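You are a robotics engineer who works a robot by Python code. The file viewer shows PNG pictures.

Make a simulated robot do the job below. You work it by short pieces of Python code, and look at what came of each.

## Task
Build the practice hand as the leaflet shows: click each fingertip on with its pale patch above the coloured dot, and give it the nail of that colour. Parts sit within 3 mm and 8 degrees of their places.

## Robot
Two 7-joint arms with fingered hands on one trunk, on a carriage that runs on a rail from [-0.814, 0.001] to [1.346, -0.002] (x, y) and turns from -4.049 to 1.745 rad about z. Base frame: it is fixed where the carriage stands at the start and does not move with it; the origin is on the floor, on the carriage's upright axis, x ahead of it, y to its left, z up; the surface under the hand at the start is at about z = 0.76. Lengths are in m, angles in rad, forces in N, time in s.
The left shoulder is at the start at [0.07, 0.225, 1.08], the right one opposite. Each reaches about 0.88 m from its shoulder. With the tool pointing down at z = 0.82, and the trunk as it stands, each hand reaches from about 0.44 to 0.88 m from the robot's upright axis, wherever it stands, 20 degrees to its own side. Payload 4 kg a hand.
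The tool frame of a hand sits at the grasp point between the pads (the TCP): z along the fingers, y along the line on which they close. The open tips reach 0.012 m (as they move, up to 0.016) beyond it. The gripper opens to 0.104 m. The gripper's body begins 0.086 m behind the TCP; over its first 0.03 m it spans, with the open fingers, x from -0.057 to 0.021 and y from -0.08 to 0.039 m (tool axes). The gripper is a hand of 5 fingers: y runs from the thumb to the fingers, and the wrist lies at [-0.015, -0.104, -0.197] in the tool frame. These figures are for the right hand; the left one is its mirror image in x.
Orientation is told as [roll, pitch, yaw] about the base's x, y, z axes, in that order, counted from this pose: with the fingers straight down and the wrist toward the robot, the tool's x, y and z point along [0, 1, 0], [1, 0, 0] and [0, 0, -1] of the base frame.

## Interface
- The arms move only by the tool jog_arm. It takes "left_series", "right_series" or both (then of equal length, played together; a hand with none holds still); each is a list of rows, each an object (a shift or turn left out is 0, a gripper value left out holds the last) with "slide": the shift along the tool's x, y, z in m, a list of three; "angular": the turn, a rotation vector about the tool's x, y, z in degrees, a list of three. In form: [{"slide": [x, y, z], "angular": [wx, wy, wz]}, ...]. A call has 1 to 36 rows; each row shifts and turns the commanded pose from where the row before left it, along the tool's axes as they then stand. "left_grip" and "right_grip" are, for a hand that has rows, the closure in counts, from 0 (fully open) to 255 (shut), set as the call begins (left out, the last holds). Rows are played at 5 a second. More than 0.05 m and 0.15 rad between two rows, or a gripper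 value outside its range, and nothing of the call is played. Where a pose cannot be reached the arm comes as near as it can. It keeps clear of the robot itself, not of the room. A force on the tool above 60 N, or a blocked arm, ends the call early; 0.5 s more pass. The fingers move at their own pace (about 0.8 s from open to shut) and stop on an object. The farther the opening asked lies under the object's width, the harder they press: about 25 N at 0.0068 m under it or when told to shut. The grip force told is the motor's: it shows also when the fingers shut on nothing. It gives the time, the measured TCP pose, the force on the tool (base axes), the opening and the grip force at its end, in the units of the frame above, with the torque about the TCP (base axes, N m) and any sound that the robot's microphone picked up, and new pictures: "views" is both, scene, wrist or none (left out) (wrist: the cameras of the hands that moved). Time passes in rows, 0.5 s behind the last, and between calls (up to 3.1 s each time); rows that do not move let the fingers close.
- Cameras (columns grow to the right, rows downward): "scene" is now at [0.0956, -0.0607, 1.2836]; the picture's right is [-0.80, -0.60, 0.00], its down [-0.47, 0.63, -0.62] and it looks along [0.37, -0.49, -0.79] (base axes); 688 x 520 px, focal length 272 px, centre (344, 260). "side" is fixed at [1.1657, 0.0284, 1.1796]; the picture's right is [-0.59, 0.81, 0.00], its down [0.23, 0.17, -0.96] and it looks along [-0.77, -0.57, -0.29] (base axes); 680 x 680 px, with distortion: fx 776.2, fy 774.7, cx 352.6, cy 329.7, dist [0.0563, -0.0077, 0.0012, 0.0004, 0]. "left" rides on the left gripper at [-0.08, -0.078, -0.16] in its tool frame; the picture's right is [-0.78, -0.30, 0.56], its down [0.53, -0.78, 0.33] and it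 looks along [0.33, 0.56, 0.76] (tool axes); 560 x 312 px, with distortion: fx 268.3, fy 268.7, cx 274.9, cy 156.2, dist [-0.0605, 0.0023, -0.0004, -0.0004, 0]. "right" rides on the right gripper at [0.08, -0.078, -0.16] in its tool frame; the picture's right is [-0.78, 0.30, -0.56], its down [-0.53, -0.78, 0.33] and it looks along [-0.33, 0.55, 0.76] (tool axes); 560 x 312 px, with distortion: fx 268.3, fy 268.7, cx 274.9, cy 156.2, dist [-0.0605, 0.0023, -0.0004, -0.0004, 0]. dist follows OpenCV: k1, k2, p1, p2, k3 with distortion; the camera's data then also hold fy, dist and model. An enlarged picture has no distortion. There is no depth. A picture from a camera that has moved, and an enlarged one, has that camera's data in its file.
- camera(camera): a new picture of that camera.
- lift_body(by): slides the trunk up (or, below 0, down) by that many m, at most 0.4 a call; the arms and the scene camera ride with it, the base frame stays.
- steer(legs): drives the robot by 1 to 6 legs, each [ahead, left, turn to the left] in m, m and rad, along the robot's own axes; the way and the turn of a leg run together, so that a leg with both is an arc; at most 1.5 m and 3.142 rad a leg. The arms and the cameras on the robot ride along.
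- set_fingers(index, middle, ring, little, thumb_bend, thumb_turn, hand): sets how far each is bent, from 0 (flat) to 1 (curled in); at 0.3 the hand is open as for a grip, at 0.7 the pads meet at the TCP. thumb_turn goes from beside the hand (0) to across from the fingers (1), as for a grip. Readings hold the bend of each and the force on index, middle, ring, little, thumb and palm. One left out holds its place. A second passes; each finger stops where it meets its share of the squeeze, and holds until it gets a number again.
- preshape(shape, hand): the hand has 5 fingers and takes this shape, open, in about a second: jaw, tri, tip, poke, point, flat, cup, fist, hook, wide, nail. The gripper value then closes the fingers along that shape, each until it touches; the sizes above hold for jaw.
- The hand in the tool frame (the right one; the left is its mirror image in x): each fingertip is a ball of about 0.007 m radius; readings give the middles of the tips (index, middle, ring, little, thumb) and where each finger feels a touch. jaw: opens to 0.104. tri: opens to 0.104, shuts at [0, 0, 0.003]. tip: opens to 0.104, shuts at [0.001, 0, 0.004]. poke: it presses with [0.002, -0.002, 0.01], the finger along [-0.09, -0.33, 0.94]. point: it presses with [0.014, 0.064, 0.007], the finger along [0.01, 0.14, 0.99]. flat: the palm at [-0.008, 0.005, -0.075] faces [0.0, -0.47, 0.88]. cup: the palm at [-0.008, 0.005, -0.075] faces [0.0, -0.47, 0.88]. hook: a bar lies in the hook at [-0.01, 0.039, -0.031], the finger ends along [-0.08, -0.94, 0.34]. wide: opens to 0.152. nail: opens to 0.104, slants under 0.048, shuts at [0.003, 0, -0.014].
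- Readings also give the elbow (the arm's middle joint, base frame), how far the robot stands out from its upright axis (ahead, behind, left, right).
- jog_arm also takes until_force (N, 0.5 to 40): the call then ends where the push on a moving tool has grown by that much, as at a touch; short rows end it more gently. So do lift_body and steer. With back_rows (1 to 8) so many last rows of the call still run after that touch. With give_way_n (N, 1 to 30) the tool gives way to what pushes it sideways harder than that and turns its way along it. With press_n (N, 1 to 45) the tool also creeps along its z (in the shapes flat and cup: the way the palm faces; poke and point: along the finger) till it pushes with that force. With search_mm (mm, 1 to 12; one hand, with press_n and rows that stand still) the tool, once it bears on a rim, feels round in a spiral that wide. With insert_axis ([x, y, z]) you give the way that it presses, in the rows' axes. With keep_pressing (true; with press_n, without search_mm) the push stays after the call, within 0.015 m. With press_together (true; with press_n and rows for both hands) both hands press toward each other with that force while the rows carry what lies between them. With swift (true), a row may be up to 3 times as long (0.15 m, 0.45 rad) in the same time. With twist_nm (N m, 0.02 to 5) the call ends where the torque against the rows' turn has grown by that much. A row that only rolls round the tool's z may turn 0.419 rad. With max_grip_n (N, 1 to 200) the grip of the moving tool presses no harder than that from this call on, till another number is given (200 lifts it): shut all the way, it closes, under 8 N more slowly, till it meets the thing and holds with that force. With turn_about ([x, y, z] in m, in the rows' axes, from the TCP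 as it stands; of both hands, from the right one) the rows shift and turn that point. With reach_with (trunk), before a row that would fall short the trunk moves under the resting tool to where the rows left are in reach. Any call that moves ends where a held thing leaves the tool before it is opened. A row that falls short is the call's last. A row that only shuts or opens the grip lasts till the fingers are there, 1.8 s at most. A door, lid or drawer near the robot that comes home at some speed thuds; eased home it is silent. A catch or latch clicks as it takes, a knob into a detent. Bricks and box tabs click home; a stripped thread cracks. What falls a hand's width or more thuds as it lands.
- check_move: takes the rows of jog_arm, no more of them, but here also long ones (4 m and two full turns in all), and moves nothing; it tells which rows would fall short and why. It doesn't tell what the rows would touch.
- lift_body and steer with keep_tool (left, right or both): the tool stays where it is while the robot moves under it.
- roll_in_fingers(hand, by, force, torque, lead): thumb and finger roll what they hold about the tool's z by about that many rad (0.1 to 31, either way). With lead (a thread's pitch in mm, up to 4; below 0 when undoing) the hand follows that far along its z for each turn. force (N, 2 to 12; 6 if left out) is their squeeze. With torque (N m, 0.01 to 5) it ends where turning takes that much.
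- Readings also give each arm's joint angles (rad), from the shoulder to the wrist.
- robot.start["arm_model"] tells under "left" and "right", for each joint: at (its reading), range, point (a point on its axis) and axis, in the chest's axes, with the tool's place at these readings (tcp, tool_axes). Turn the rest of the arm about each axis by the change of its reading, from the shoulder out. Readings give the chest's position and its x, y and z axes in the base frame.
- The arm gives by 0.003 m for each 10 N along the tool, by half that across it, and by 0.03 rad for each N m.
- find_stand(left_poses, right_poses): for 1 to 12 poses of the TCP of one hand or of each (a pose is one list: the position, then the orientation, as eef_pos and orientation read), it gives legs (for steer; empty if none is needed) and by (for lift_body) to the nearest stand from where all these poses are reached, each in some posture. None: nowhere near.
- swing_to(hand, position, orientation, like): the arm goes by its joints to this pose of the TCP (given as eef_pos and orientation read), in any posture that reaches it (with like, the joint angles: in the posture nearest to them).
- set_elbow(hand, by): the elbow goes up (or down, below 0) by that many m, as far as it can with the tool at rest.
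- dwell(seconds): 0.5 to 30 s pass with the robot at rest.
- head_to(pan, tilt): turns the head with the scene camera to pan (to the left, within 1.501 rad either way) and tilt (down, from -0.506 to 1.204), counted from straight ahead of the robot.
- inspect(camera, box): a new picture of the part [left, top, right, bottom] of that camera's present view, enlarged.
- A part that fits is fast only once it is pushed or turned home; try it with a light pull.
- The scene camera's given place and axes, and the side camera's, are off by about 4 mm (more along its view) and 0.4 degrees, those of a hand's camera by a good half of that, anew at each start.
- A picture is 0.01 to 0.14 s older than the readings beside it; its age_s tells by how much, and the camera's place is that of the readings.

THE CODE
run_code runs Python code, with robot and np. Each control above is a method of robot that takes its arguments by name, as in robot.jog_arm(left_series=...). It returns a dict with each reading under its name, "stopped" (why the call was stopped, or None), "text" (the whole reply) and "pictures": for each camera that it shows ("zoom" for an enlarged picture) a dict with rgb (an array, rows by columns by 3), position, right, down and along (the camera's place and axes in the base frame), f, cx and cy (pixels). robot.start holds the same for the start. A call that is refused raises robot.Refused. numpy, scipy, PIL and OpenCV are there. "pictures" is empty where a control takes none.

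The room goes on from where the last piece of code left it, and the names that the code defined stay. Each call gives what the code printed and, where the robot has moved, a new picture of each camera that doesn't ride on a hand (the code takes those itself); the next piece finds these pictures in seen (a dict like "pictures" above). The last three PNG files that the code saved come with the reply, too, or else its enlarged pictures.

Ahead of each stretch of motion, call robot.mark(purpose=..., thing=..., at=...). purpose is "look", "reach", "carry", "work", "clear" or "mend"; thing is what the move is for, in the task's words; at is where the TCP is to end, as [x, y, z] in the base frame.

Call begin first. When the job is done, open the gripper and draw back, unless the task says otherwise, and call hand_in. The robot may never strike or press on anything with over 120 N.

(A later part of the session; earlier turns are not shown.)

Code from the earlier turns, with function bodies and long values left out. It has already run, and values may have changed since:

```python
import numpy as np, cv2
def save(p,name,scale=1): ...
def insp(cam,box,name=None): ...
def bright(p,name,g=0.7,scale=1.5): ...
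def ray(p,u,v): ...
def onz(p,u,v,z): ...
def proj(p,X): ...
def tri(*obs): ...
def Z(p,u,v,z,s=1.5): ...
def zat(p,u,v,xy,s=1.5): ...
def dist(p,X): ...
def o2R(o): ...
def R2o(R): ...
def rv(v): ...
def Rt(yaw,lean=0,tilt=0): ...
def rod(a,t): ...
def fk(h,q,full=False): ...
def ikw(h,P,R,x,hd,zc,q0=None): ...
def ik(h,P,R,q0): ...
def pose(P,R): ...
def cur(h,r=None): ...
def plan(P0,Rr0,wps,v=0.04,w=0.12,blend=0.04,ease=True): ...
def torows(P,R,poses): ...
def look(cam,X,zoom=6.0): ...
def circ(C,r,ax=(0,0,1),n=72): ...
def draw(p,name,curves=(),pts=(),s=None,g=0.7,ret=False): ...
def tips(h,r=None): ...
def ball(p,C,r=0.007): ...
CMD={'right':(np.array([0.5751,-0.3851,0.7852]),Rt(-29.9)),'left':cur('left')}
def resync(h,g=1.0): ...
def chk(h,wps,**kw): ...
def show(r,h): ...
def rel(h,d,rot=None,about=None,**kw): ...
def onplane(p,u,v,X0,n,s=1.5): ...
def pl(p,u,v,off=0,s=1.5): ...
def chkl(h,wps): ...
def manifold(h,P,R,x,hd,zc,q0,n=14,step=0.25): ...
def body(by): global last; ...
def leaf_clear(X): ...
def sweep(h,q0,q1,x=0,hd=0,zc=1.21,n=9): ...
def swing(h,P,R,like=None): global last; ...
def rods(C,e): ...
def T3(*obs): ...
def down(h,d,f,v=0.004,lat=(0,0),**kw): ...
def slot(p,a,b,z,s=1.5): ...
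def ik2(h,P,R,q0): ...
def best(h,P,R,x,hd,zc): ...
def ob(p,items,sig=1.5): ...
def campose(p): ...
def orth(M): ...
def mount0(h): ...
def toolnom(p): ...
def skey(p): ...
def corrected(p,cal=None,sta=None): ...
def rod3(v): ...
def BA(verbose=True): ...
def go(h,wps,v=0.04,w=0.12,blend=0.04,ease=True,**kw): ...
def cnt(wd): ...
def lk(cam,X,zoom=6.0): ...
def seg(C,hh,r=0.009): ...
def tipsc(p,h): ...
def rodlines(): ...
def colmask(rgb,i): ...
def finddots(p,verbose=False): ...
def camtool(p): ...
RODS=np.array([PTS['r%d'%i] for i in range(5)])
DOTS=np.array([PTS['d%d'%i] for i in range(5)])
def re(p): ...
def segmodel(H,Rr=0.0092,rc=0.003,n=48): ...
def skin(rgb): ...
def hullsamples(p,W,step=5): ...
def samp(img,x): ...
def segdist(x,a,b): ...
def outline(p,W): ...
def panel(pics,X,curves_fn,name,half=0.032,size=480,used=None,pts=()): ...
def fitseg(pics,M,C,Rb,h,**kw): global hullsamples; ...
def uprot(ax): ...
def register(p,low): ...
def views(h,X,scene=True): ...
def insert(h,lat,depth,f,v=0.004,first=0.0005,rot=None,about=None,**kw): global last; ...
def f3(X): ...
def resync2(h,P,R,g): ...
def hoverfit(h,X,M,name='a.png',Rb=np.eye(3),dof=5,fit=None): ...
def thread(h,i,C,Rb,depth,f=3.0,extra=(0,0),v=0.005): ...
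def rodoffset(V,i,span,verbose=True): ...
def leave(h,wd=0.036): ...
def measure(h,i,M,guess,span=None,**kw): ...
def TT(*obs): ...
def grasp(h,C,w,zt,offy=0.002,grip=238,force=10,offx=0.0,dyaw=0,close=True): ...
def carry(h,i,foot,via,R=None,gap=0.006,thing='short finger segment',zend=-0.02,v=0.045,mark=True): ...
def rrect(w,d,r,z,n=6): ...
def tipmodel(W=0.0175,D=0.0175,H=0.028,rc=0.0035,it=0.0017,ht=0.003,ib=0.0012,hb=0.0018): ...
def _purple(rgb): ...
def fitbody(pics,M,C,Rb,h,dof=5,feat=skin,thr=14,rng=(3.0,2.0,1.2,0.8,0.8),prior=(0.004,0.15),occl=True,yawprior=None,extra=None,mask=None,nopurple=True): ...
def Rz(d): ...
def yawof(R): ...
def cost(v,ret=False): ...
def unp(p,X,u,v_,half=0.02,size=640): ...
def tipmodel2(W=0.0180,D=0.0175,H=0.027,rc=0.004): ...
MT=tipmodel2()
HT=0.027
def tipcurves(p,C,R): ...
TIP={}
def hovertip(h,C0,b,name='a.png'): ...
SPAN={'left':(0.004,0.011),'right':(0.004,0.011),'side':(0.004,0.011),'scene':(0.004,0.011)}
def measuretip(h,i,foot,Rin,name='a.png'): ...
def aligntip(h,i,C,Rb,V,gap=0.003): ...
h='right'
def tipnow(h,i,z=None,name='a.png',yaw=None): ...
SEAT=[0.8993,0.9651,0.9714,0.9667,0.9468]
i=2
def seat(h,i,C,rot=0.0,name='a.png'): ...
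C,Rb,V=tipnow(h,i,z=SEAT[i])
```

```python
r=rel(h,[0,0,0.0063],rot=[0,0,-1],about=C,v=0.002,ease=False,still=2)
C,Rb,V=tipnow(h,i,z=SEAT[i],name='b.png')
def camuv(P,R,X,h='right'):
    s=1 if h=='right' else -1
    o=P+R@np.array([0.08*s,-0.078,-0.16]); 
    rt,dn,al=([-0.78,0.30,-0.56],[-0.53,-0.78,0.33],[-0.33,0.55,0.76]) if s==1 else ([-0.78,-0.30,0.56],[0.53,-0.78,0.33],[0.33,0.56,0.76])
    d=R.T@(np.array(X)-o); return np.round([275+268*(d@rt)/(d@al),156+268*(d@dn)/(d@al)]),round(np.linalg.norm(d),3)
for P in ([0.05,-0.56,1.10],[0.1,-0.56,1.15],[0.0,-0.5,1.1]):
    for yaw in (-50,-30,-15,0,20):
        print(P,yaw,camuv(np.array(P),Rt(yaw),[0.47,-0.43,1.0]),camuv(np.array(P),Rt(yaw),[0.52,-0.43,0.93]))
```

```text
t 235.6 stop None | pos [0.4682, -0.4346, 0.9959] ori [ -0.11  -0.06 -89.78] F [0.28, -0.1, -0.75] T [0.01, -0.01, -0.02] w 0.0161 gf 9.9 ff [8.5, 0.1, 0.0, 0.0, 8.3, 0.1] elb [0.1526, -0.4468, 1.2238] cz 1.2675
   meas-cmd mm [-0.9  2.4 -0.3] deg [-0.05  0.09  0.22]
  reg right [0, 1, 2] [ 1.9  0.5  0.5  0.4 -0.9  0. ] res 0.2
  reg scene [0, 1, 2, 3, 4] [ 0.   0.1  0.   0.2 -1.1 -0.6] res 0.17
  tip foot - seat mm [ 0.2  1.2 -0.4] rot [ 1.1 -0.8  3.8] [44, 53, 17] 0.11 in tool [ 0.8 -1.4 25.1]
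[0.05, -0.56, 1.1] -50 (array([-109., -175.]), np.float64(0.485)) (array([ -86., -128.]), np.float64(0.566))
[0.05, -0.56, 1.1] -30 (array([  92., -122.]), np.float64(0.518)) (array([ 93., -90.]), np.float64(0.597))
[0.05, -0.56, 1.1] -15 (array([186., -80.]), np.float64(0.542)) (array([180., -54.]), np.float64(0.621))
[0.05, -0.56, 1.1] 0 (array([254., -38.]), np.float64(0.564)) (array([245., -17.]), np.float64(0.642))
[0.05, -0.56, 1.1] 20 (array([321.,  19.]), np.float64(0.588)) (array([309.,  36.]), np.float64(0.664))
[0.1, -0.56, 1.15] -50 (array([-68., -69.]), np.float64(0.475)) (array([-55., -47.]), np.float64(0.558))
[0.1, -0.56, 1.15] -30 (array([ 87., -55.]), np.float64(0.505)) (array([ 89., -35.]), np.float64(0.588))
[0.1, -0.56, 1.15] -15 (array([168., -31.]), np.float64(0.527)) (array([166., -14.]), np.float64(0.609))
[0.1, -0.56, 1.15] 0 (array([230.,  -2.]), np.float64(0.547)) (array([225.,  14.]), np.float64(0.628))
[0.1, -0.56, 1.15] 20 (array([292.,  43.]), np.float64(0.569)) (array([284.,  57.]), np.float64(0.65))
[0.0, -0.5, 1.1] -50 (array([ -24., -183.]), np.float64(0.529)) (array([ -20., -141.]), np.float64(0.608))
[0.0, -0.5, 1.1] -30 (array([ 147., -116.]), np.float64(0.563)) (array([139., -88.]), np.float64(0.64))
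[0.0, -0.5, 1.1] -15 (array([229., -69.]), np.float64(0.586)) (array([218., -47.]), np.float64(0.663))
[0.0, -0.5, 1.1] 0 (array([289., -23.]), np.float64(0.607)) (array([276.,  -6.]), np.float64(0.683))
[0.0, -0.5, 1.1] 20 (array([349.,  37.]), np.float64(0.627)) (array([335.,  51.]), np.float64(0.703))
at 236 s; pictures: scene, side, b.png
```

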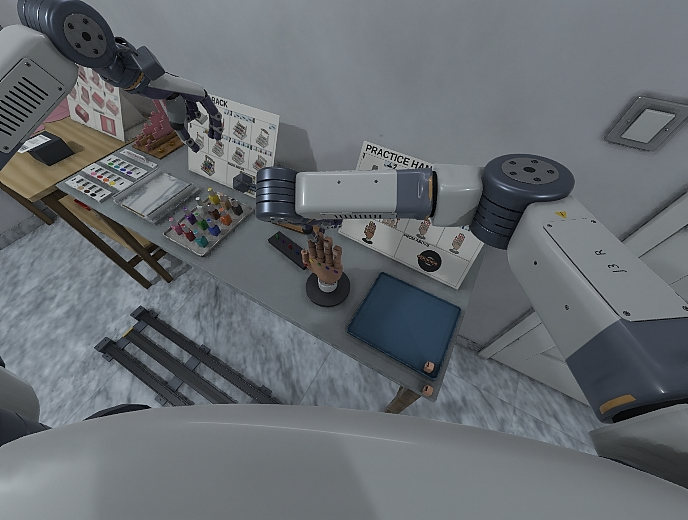

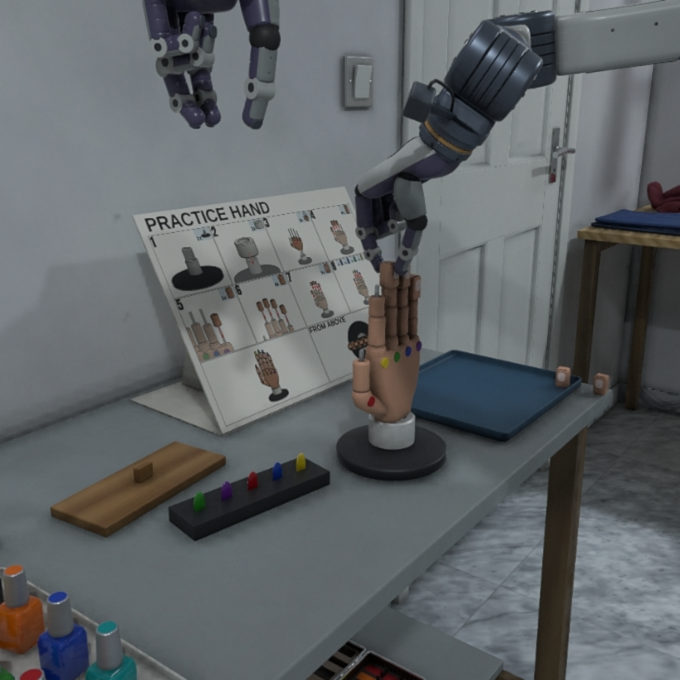

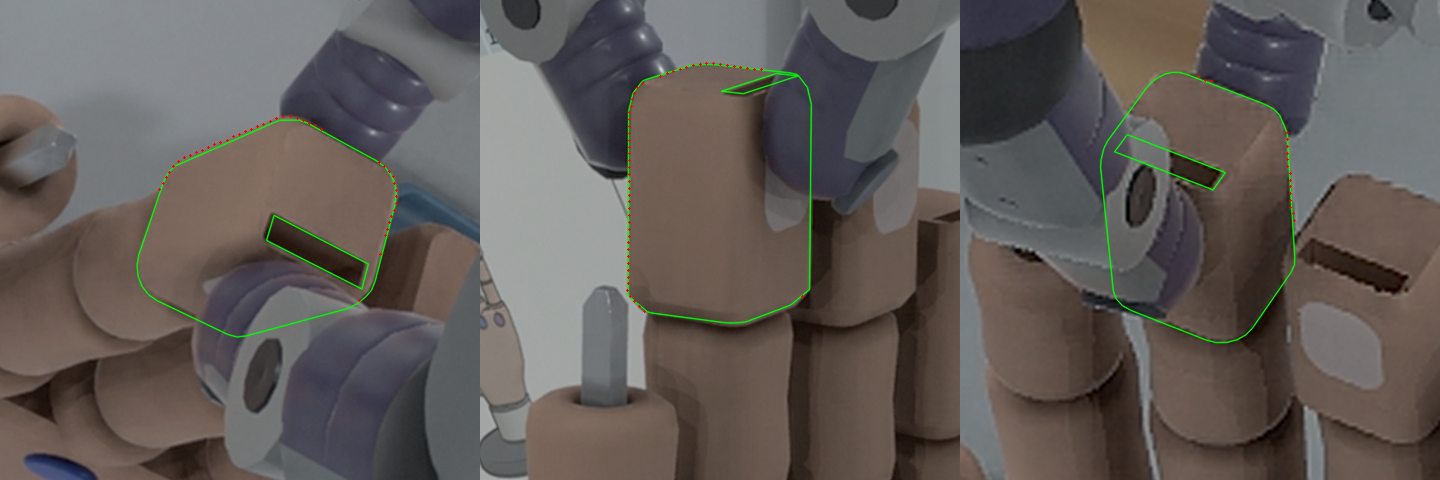

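```python
P,R=CMD[h]
for Pp,Rp in (([0.08,-0.58,1.08],Rt(-5,0,-30)),([0.08,-0.58,1.08],Rt(-5,0,30)),([0.08,-0.58,1.08],Rt(-20,0,-30)),([0.08,-0.58,1.08],Rt(-35,25,-25)),([0.08,-0.58,1.08],Rt(-35,-25,-25))):
    Pp=np.array(Pp); print(np.round(Rp[:,2],2),'wrist',np.round(Pp+Rp@[-0.015,-0.104,-0.197],3),'cam',np.round(Pp+Rp@[0.08,-0.078,-0.16],3),camuv(Pp,Rp,[0.47,-0.43,1.0]),camuv(Pp,Rp,[0.52,-0.43,0.93]),camuv(Pp,Rp,Pp)[0])
    chk(h,[(np.r_[P[:2],1.06],R),((0.30,-0.49,1.08),Rt(-65)),(Pp,Rp)],v=0.048,w=0.14)
```

```text
[ 0.5  -0.04 -0.87] wrist [-0.109 -0.579  1.199] cam [-0.06  -0.487  1.18 ] (array([161.,  45.]), np.float64(0.563)) (array([151.,  68.]), np.float64(0.634)) [270. 204.]
16 rows: every row is in reach
[-0.5   0.04 -0.87] wrist [ 0.087 -0.596  1.303] cam [ 0.099 -0.501  1.258] (array([ 307., -274.]), np.float64(0.457)) (array([ 300., -223.]), np.float64(0.538)) [270. 204.]
16 rows: every row is in reach
[ 0.47 -0.17 -0.87] wrist [-0.102 -0.53   1.199] cam [-0.031 -0.454  1.18 ] (array([91., 10.]), np.float64(0.533)) (array([82., 38.]), np.float64(0.606)) [270. 204.]
14 rows: every row is in reach
[ 0.57  0.07 -0.82] wrist [-0.106 -0.536  1.196] cam [-0.019 -0.48   1.215] (array([32., 81.]), np.float64(0.537)) (array([ 43., 108.]), np.float64(0.612)) [270. 204.]
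13 rows: every row is in reach
[ 0.13 -0.56 -0.82] wrist [-0.041 -0.443  1.208] cam [ 0.035 -0.402  1.148] (array([  23., -221.]), np.float64(0.46)) (array([ -15., -188.]), np.float64(0.532)) [270. 204.]
14 rows: every row is in reach
at 236 s; pictures: scene, side
```

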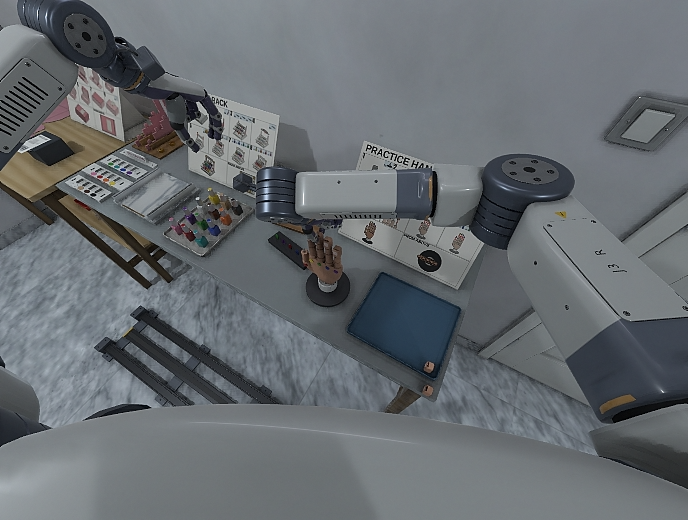

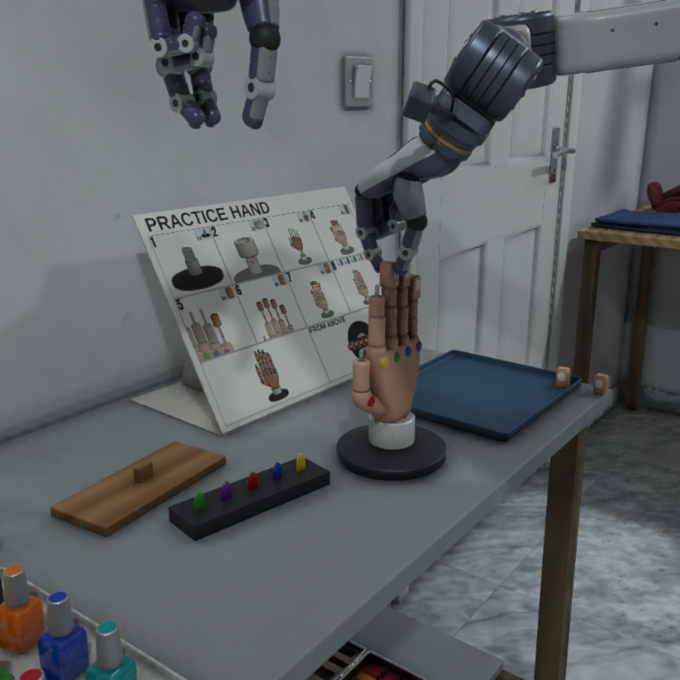

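```python
Pp,Rp=np.array([0.08,-0.56,1.07]),Rt(-12,0,-35)
robot.mark(purpose='clear',thing='fingertip',at=f3(Pp))
leave(h,0.033)
P,R=CMD[h]
go(h,[(np.r_[P[:2],1.06],R),((0.30,-0.49,1.08),Rt(-65)),(Pp,Rp)],v=0.048,w=0.14,still=1)
pr=lk('right',RODS[2],6); draw(pr,'a.png',curves=rodlines(),pts=DOTS)
ps=lk('side',RODS[2]-[0,0,0.04],4); draw(ps,'b.png',curves=rodlines(),pts=DOTS)
P,R=CMD['left']; C0,b=TIP['t4']
wps=[((0.45,-0.36,1.14),Rt(-120)),((0.17,-0.35,1.02),Rt(-165)),(np.r_[C0[:2],0.90],Rt(b-90)),(np.r_[C0[:2],0.824],Rt(b-90))]
r=chk('left',wps,v=0.048,w=0.14)
```

```text
t 240.8 stop None | pos [0.0796, -0.5586, 1.0714] ori [ -0.11 -34.84 -11.92] F [-0.5, 0.0, -0.1] T [0.01, 0.0, 0.01] w 0.0359 gf 0.1 ff [0.0, 0.0, 0.0, 0.0, 0.1, 0.1] elb [-0.3246, -0.3035, 1.2607] cz 1.2646
   meas-cmd mm [-0.4  1.4  1.4] deg [-0.06  0.18  0.02]
19 rows: every row is in reach
at 241 s; pictures: scene, side, a.png, b.png
```

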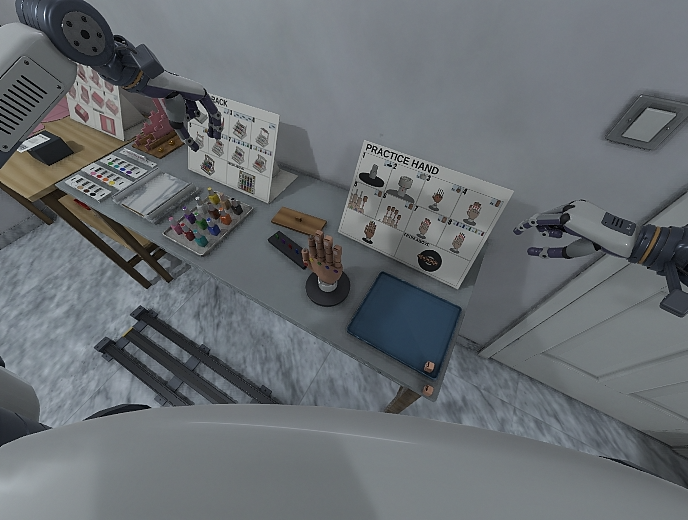

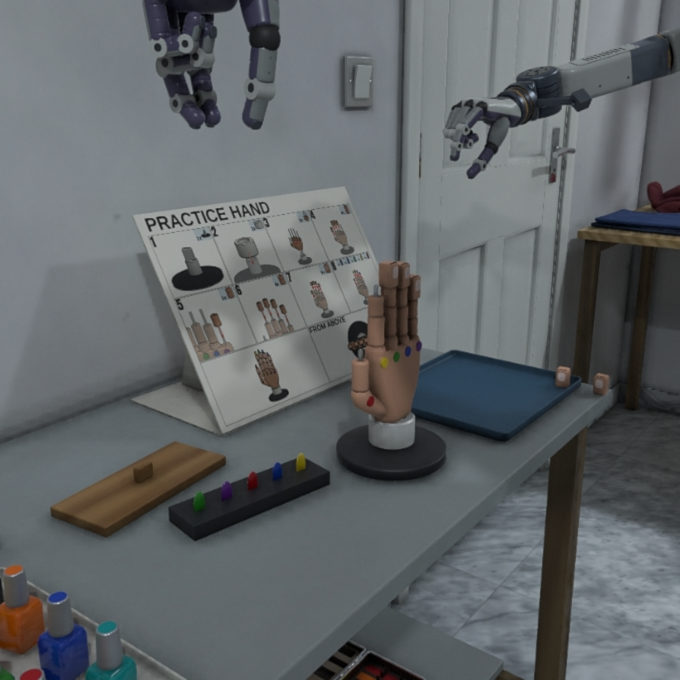

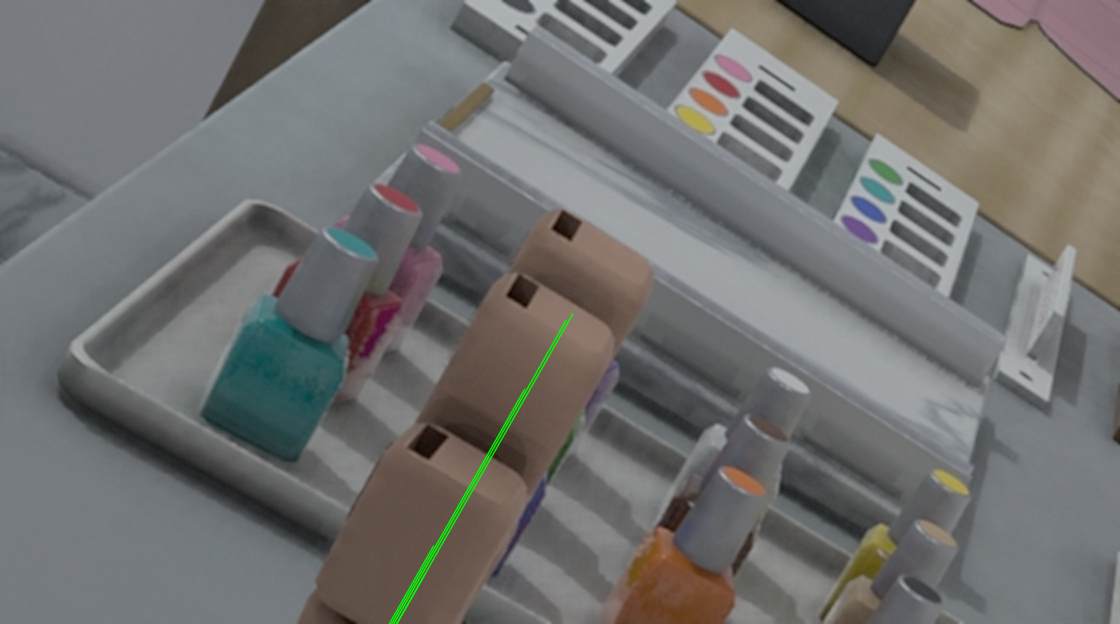

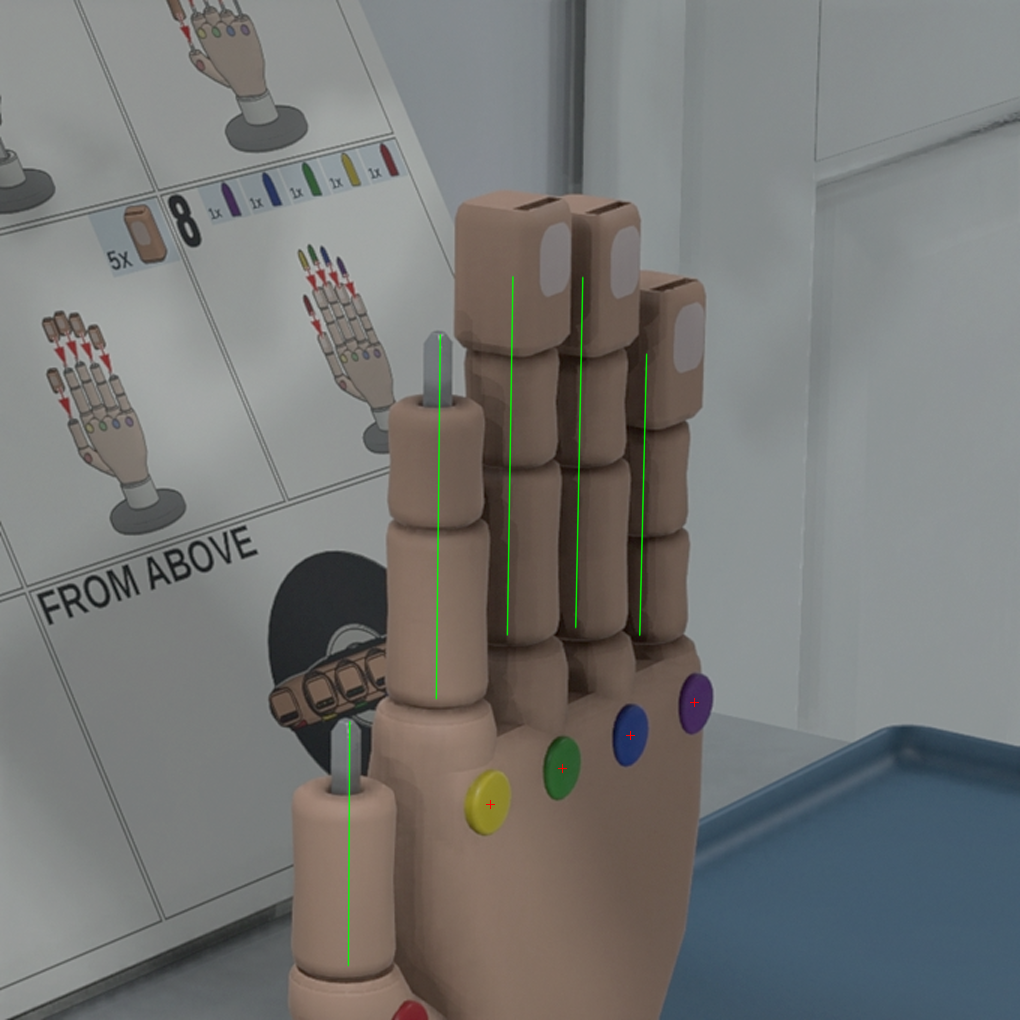

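```python
h='left'
robot.mark(purpose='reach',thing='fingertip',at=f3(np.r_[C0[:2],0.7894]))
last=robot.preshape(shape='tip',hand='left'); show(last,h)
go(h,wps,v=0.048,w=0.14,still=1,grip=cnt(0.033))
C,b,w=hovertip(h,C0,b)
print(last['left_fingertips'],last['left_joint angles'])
```

```text
t 241.8 stop None | pos [0.7192, -0.4201, 1.1612] ori [ -0.11   0.29 -88.75] F [0.3, -0.3, -0.3] T [0.01, -0.01, 0.01] w 0.0966 gf 0.0 ff [0.0, 0.0, 0.1, 0.0, 0.0, 0.0] elb [0.7307, -0.0162, 1.2396] cz 1.2646
t 246.1 stop None | pos [0.1198, -0.3603, 0.8234] ori [   0.11    0.   -173.38] F [0.1, 0.5, -0.1] T [0.01, -0.01, 0.0] w 0.0328 gf 0.1 ff [0.1, 0.1, 0.0, 0.0, 0.0, 0.1] elb [0.5109, -0.2193, 1.0609] cz 1.2643
   meas-cmd mm [-2.2 -0.6 -0.6] deg [-0.11 -0.01  0.01]
  seen minus known mm [1.7 0.1 1. ] yaw -82.8 was -83.4 tool yaw+90 -83.3 [102] 0.1 tool [ 0.1204 -0.3603  0.8238]
[[0.0, 0.0233, 0.0039], [0.009, -0.0038, -0.0469], [0.0245, -0.007, -0.0543], [0.036, -0.0077, -0.062], [0.0002, -0.024, 0.0027]] [0.925, 0.079, -1.635, 1.599, 1.155, -0.88, -0.394]
at 246 s; pictures: scene, side, a.png
```

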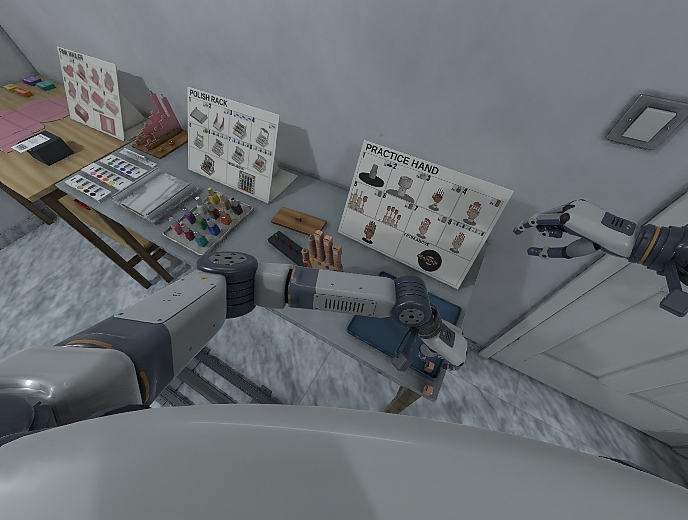

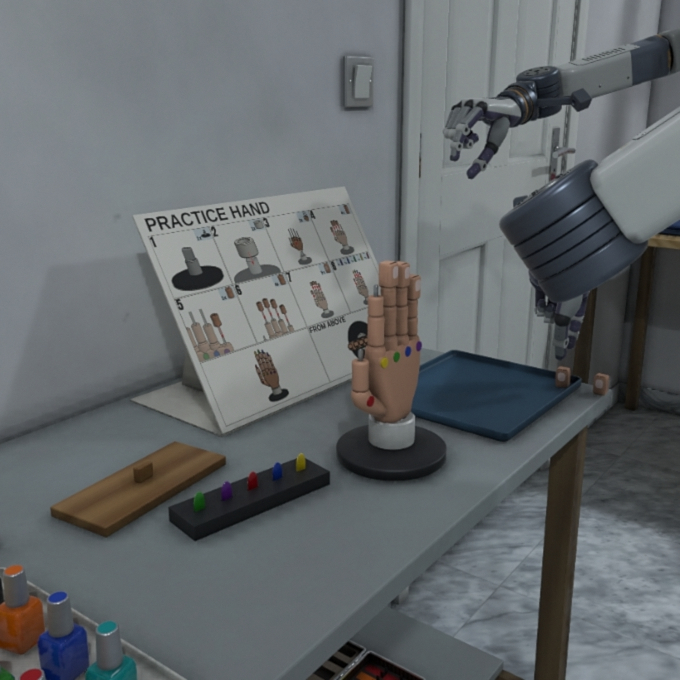

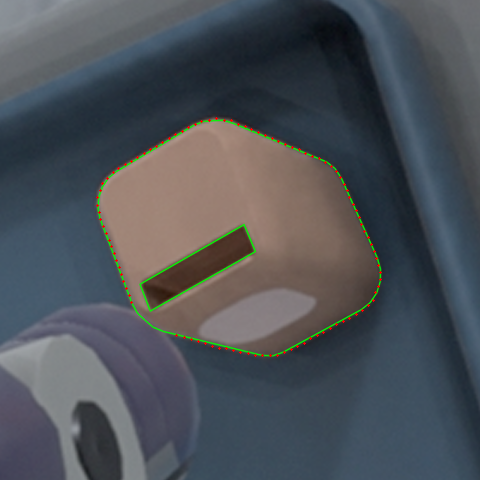

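```python
try:
    C5,b5,_=hovertip(h,*TIP['t5'],name='b.png'); print(C5,b5)
except Exception as e: print('no view',e)
grasp(h,C,w,0.7894,offy=-0.0005,grip=231,force=10,offx=0.0,dyaw=b+83.3)
w2=lk(h,C+[0,0,HT/2],3.5); Pt,Rt_=w2['tool']
C2,Rb2,inf=fitbody([w2],MT,C,Rz(b),h,dof=6,prior=(np.array([0.003,0.003,0.001]),0.02),rng=(3,2,1.2,0.8,0.8))
foot=Rt_.T@(C2-Pt); print(np.round(foot*1000,1),yawof(Rb2),inf['n'],inf['med'])
panel([w2],C2+[0,0,HT/2],lambda p:tipcurves(p,C2,Rb2),'a.png',used=inf['used'],half=0.025)
```

```text
seen minus known mm [ 1.9 -0.6  0.4] yaw -89.3 was -89.1 tool yaw+90 -83.3 [107] 0.06 tool [ 0.1204 -0.3603  0.8238]
[ 0.108  -0.3091  0.7594] -89.33382889832302
t 248.6 stop None | pos [0.1257, -0.3594, 0.7911] ori [   0.17    0.   -172.8 ] F [0.13, -0.11, 0.07] T [-0.02, 0.0, 0.03] w 0.0128 gf 10.1 ff [8.3, 0.0, 0.0, 0.0, 8.3, 0.0] elb [0.5072, -0.2105, 1.0469] cz 1.2643
   meas-cmd mm [2.4 0.5 1.7] deg [-0.07 -0.03  0.03]
  touch [[0.0003, 0.0074, 0.0045], None, None, None, [-0.0002, -0.0091, 0.002]]
[-0.1 -1.  26.9] -84.30136866308166 [72] 0.08692439328991002
at 249 s; pictures: scene, side, b.png, a.png
```

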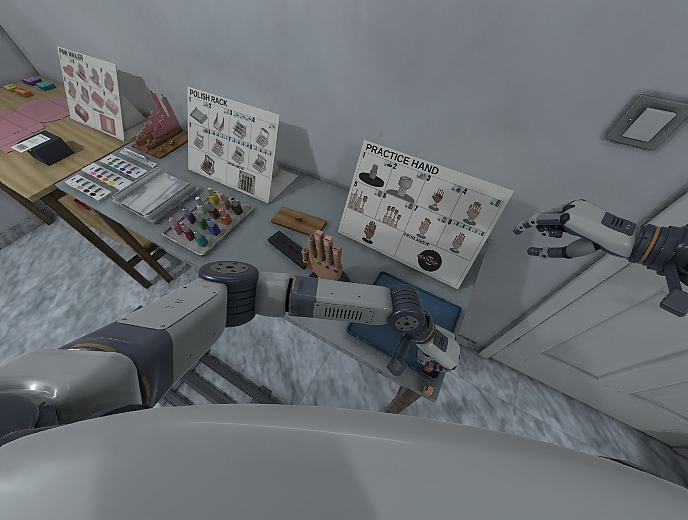

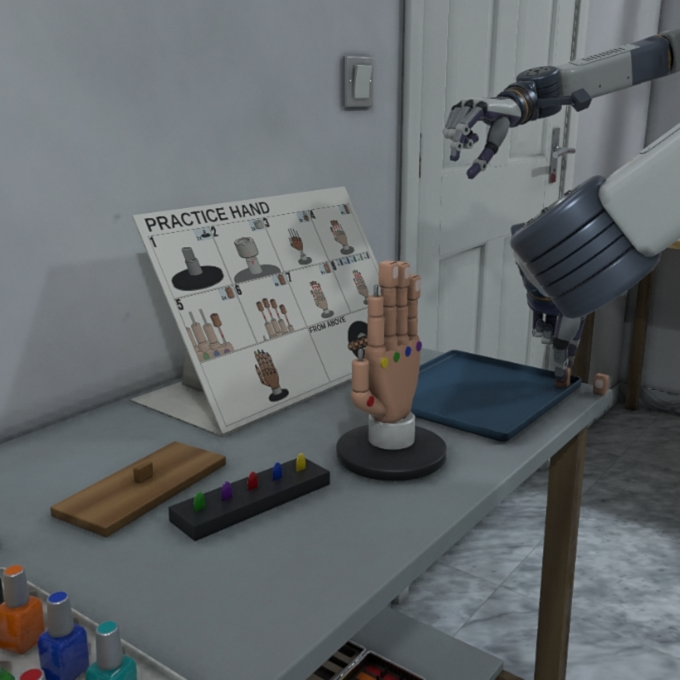

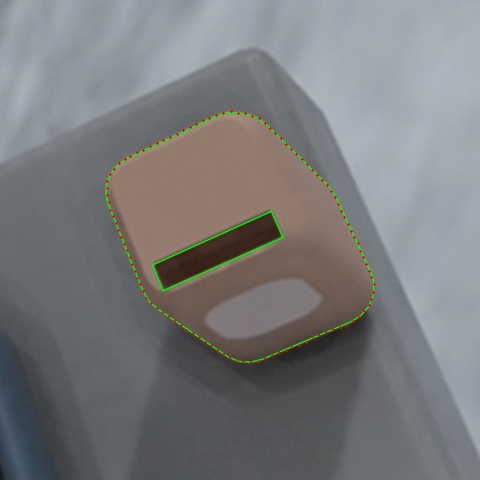

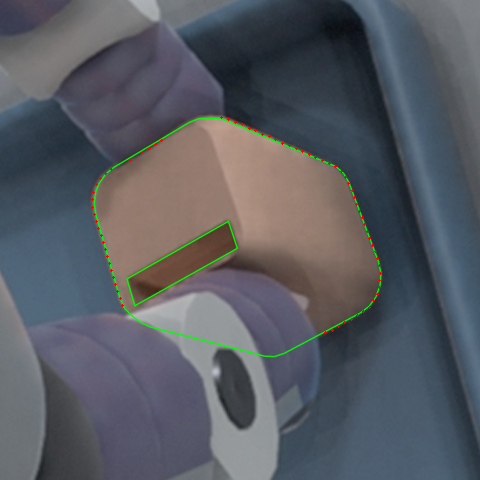

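```python
print(last['left_fingertips'],last['left_bend'],last['left_gripper_width'])
V=[lk('scene',C2+[0,0,0.02],6),lk('side',C2+[0,0,0.02],6),w2]
panel(V,C2+[0,0,0.02],lambda p:tipcurves(p,C2,Rb2),'a.png',half=0.03)
for z in np.unique(np.round(MT[:,2],4)): m=np.abs(MT[:,2]-z)<6e-5; print(z,np.round(MT[m][:,:2].max(0),4),np.round(MT[m][:,:2].min(0),4))
```

```text
[[-0.0018, 0.013, 0.0042], [0.0089, -0.0035, -0.0512], [0.0252, -0.0074, -0.0592], [0.036, -0.0069, -0.065], [0.0006, -0.0134, 0.0034]] [0.65, 0.96, 0.98, 0.99, 0.65, 1.0] 0.0128
0.0 [0.007  0.0068] [-0.007  -0.0068]
0.0018 [0.009  0.0088] [-0.009  -0.0088]
0.0236 [0.009  0.0088] [-0.009  -0.0088]
0.0256 [0.0085 0.0083] [-0.0085 -0.0083]
0.027 [0.0075 0.0073] [-0.0075 -0.0073]
at 249 s; pictures: a.png
```

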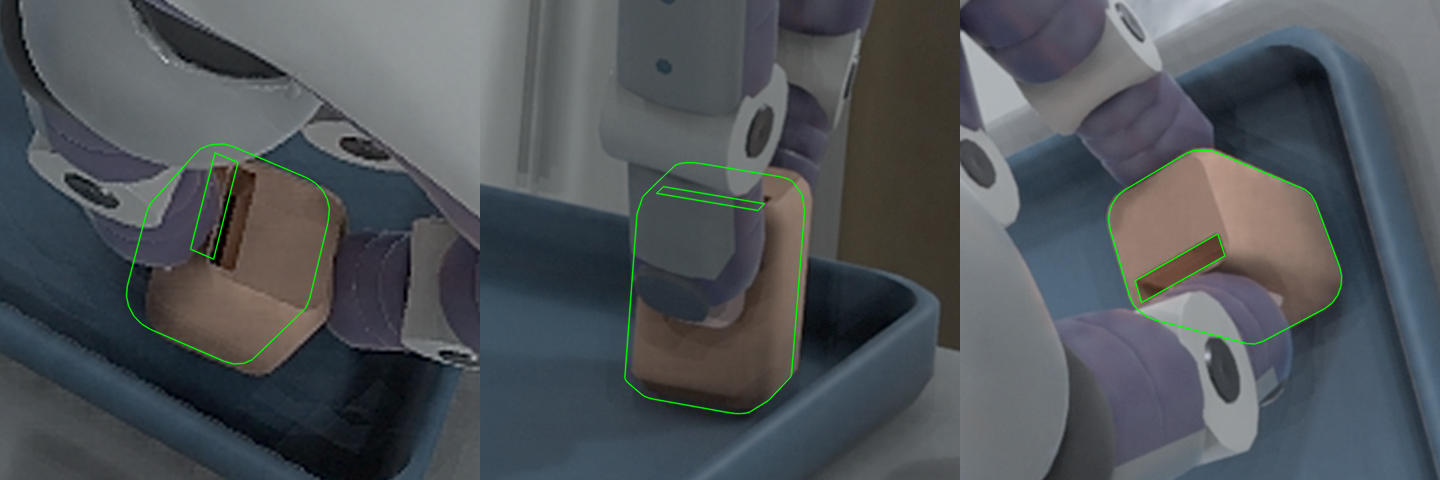

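```python
i=0; P,R=CMD[h]; foot=np.array([0.0,-0.001,0.0265])
carry(h,i,foot,[(np.r_[P[:2],0.86],R),((0.26,-0.35,0.99),Rt(-145)),((0.48,-0.365,1.04),Rt(-100)),((0.526,-0.425,1.02),Rt(-87))],R=Rt(-87),gap=0.005,thing='fingertip',zend=0.0137)
print(SPAN)
if isinstance(SPAN,dict) and 'left' not in SPAN: SPAN['left']=SPAN['right']
C,Rb,inf,V=measuretip(h,i,foot,Rt(-87).T@Rz(1.5))
```

```text
t 252.5 stop None | pos [0.5236, -0.435, 0.9448] ori [  0.11   0.11 -87.03] F [0.3, 0.3, 0.8] T [-0.01, 0.01, 0.02] w 0.0122 gf 8.2 ff [6.4, 0.0, 0.0, 0.0, 6.4, 0.0] elb [0.7012, -0.0573, 1.1432] cz 1.2661
   meas-cmd mm [1.4 0.1 1.5] deg [ 0.12 -0.11 -0.03]
{'left': (0.004, 0.011), 'right': (0.004, 0.011), 'side': (0.004, 0.011), 'scene': (0.004, 0.011)}
  reg left [1, 2, 3, 4] [ 0.5  0.2 -1.3  0.   0.1  1.5] res 0.47
  reg scene [0, 1, 2, 3, 4] [-0.2 -0.1  0.4 -0.1  0.7  2.8] res 0.24
   rod 0 left off mm 0.66 q 1.5
   rod 0 side off mm -0.57 q 20.7
   rod 0 scene off mm 0.19 q 2.7
  foot-rod mm [0.41 0.3  5.27] rot deg [0.5 0.6 0.3] [57, 50, 60] 0.12 in tool [-0.2 -1.4 26.1] sd [ 0.2  0.2  0.1 12.2  9.9 26. ] rod shift [ 0.24 -0.52  0.  ]
at 252 s; pictures: scene, side, a.png
```

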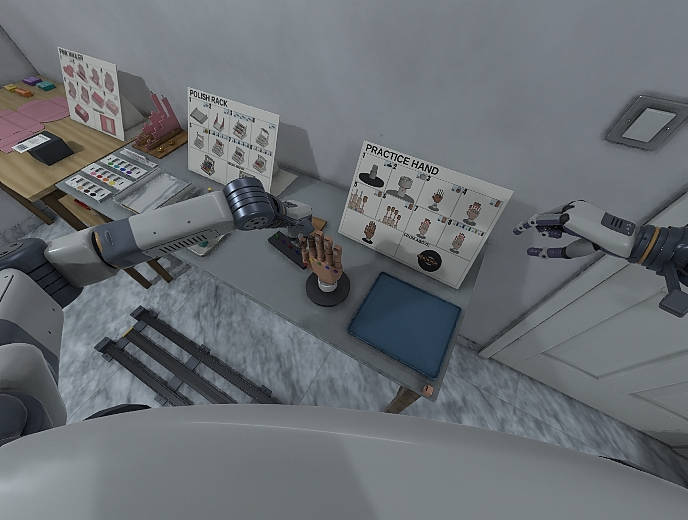

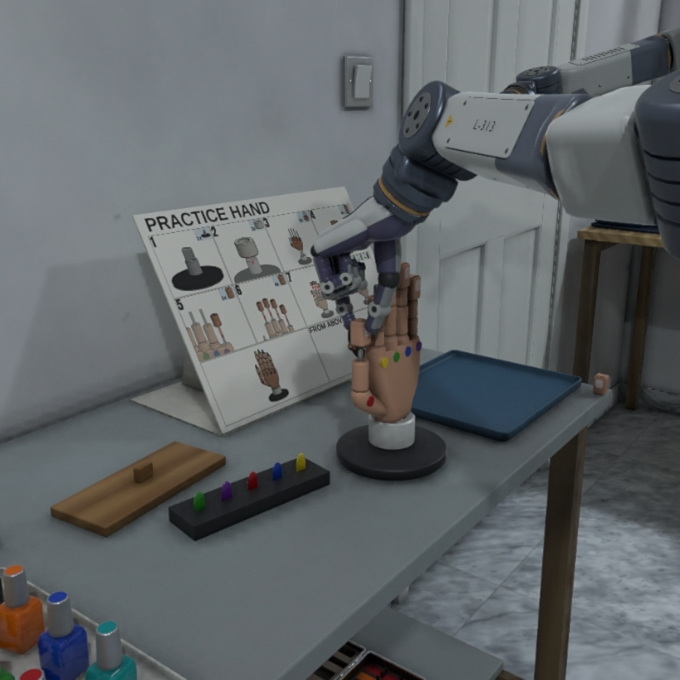

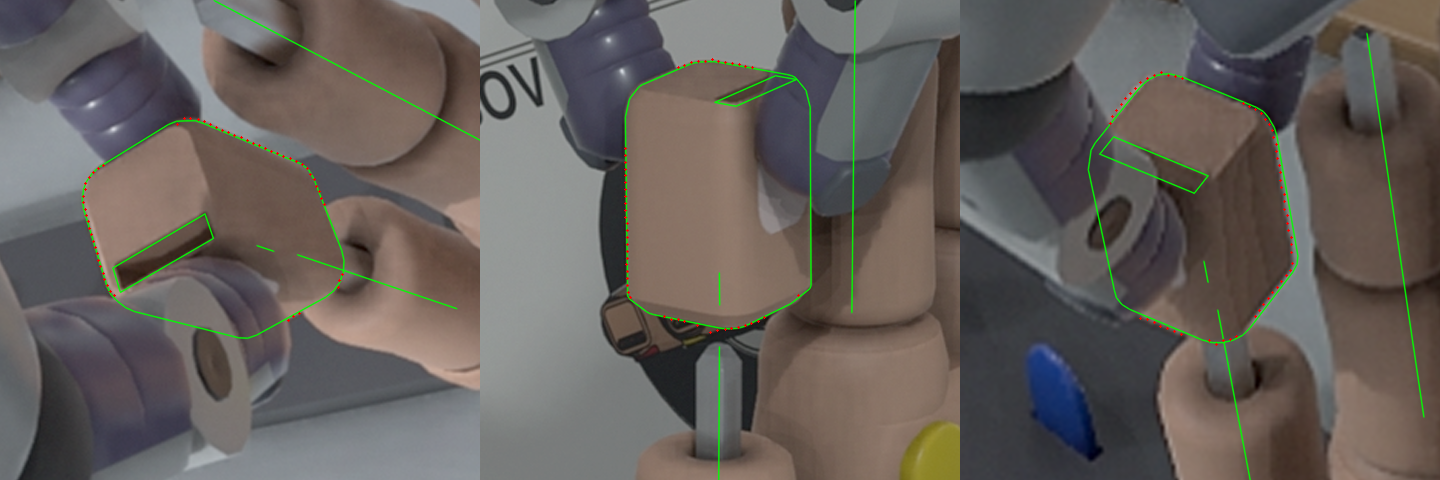

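```python
def seat(h,i,C,rot=0.0,name='a.png',**kw):
    d=RODS[i]-C
    insert(h,d[:2],C[2]-SEAT[i]-0.0040,4,v=0.003,first=0.002,rot=[0,0,rot],about=C)
    C,Rb,V=tipnow(h,i,name='c.png',z=cur(h)[0][2]-0.026); gap=C[2]-SEAT[i]
    assert gap<0.0075 and np.linalg.norm(C[:2]-RODS[i][:2])<0.0018, 'not on the rod'
    robot.mark(purpose='work',thing='fingertip',at=f3(np.r_[RODS[i][:2],SEAT[i]+0.0245]))
    r=down(h,gap+0.0055-0.0006*max(0,last[h+'_contact_force'][2]),12,v=0.0015,**kw); print(CMD[h][0])
    return tipnow(h,i,z=SEAT[i],name=name)
C,Rb,V=seat(h,i,C,rot=0.5,grip=242,max_grip_n=10)
```

```text
t 254.0 stop None | pos [0.523, -0.4359, 0.931] ori [  0.11   0.   -86.69] F [0.9, -0.5, 1.9] T [0.01, 0.01, -0.01] w 0.012 gf 8.7 ff [8.5, 0.1, 0.0, 0.0, 8.5, 0.1] elb [0.6997, -0.0558, 1.1376] cz 1.2661
   went down 13.8 mm of 13.8
  reg left [1, 2, 3, 4] [-2.6 -0.1 -0.2 -0.  -0.2 -1.3] res 0.19
  reg scene [0, 1, 2, 3, 4] [-2.4  0.5  0.4  0.3 -1.  -2.1] res 1.68
  tip foot - seat mm [-0.1 -1.8  5.4] rot [ 0.8 -2.5  1.6] [23, 58, 17] 0.06 in tool [ 1.5 -0.1 26.4]
Traceback (most recent call last):
  File "code109", line 9, in <module>
    C,Rb,V=seat(h,i,C,rot=0.5,grip=242,max_grip_n=10)
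           ~~~~^^^^^^^^^^^^^^^^^^^^^^^^^^^^^^^^^^^^^^
  File "code109", line 5, in seat
    assert gap<0.0075 and np.linalg.norm(C[:2]-RODS[i][:2])<0.0018, 'not on the rod'
           ^^^^^^^^^^^^^^^^^^^^^^^^^^^^^^^^^^^^^^^^^^^^^^^^^^^^^^^
AssertionError: not on the rod
at 254 s; pictures: scene, side, c.png
```

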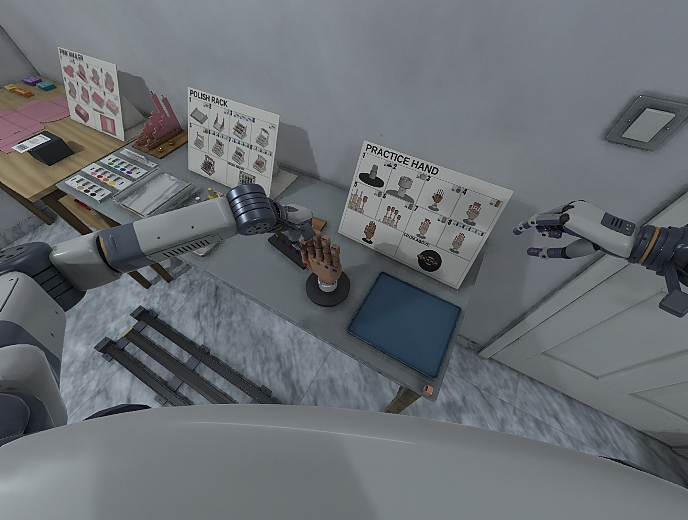

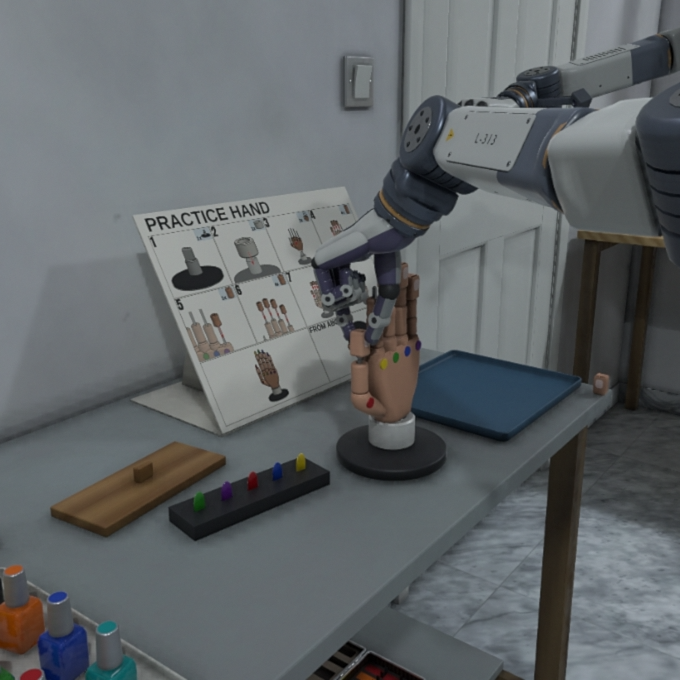

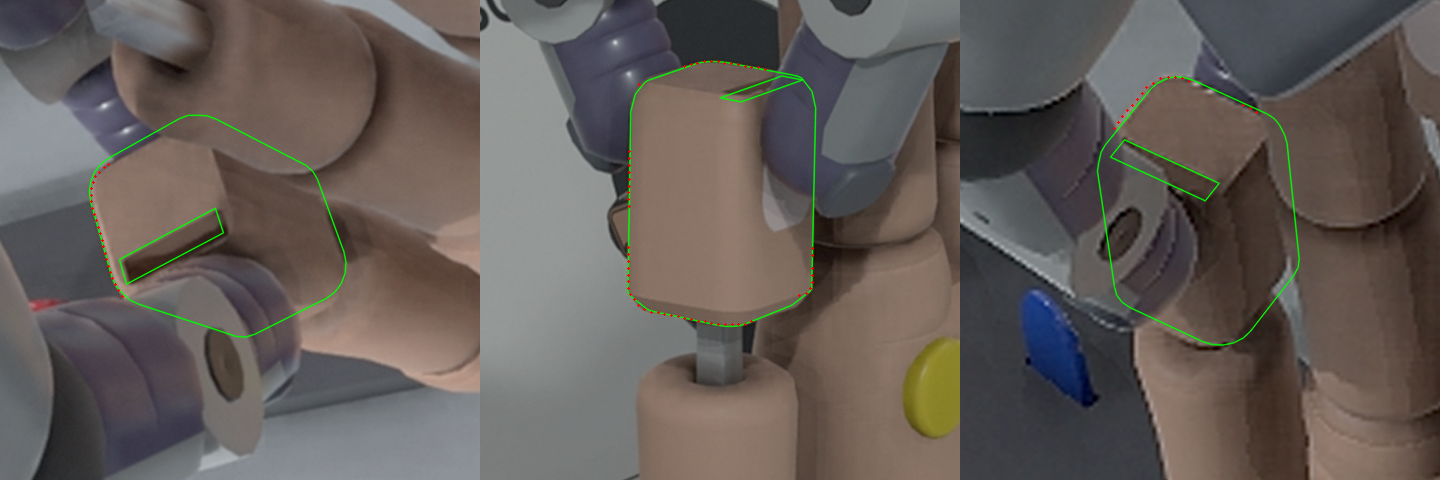

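```python
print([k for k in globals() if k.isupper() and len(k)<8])
X=np.array([0.465,-0.436,0.80]); ps=lk('side',X,5); pc=lk('scene',X,6)
draw(ps,'a.png',curves=rodlines(),pts=DOTS); draw(pc,'b.png',curves=rodlines(),pts=DOTS)
```

```text
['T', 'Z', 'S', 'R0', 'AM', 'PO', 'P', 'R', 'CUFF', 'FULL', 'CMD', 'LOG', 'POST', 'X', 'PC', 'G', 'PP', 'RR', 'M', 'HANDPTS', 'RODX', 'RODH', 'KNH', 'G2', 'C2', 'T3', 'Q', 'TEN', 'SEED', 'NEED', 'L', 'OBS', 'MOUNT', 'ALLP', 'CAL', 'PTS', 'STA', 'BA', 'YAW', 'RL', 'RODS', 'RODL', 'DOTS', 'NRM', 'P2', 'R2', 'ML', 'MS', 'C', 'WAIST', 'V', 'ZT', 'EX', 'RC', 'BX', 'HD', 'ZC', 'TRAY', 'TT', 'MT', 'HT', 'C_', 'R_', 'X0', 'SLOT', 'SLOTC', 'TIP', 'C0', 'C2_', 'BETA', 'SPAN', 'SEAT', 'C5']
at 254 s; pictures: a.png, b.png
```

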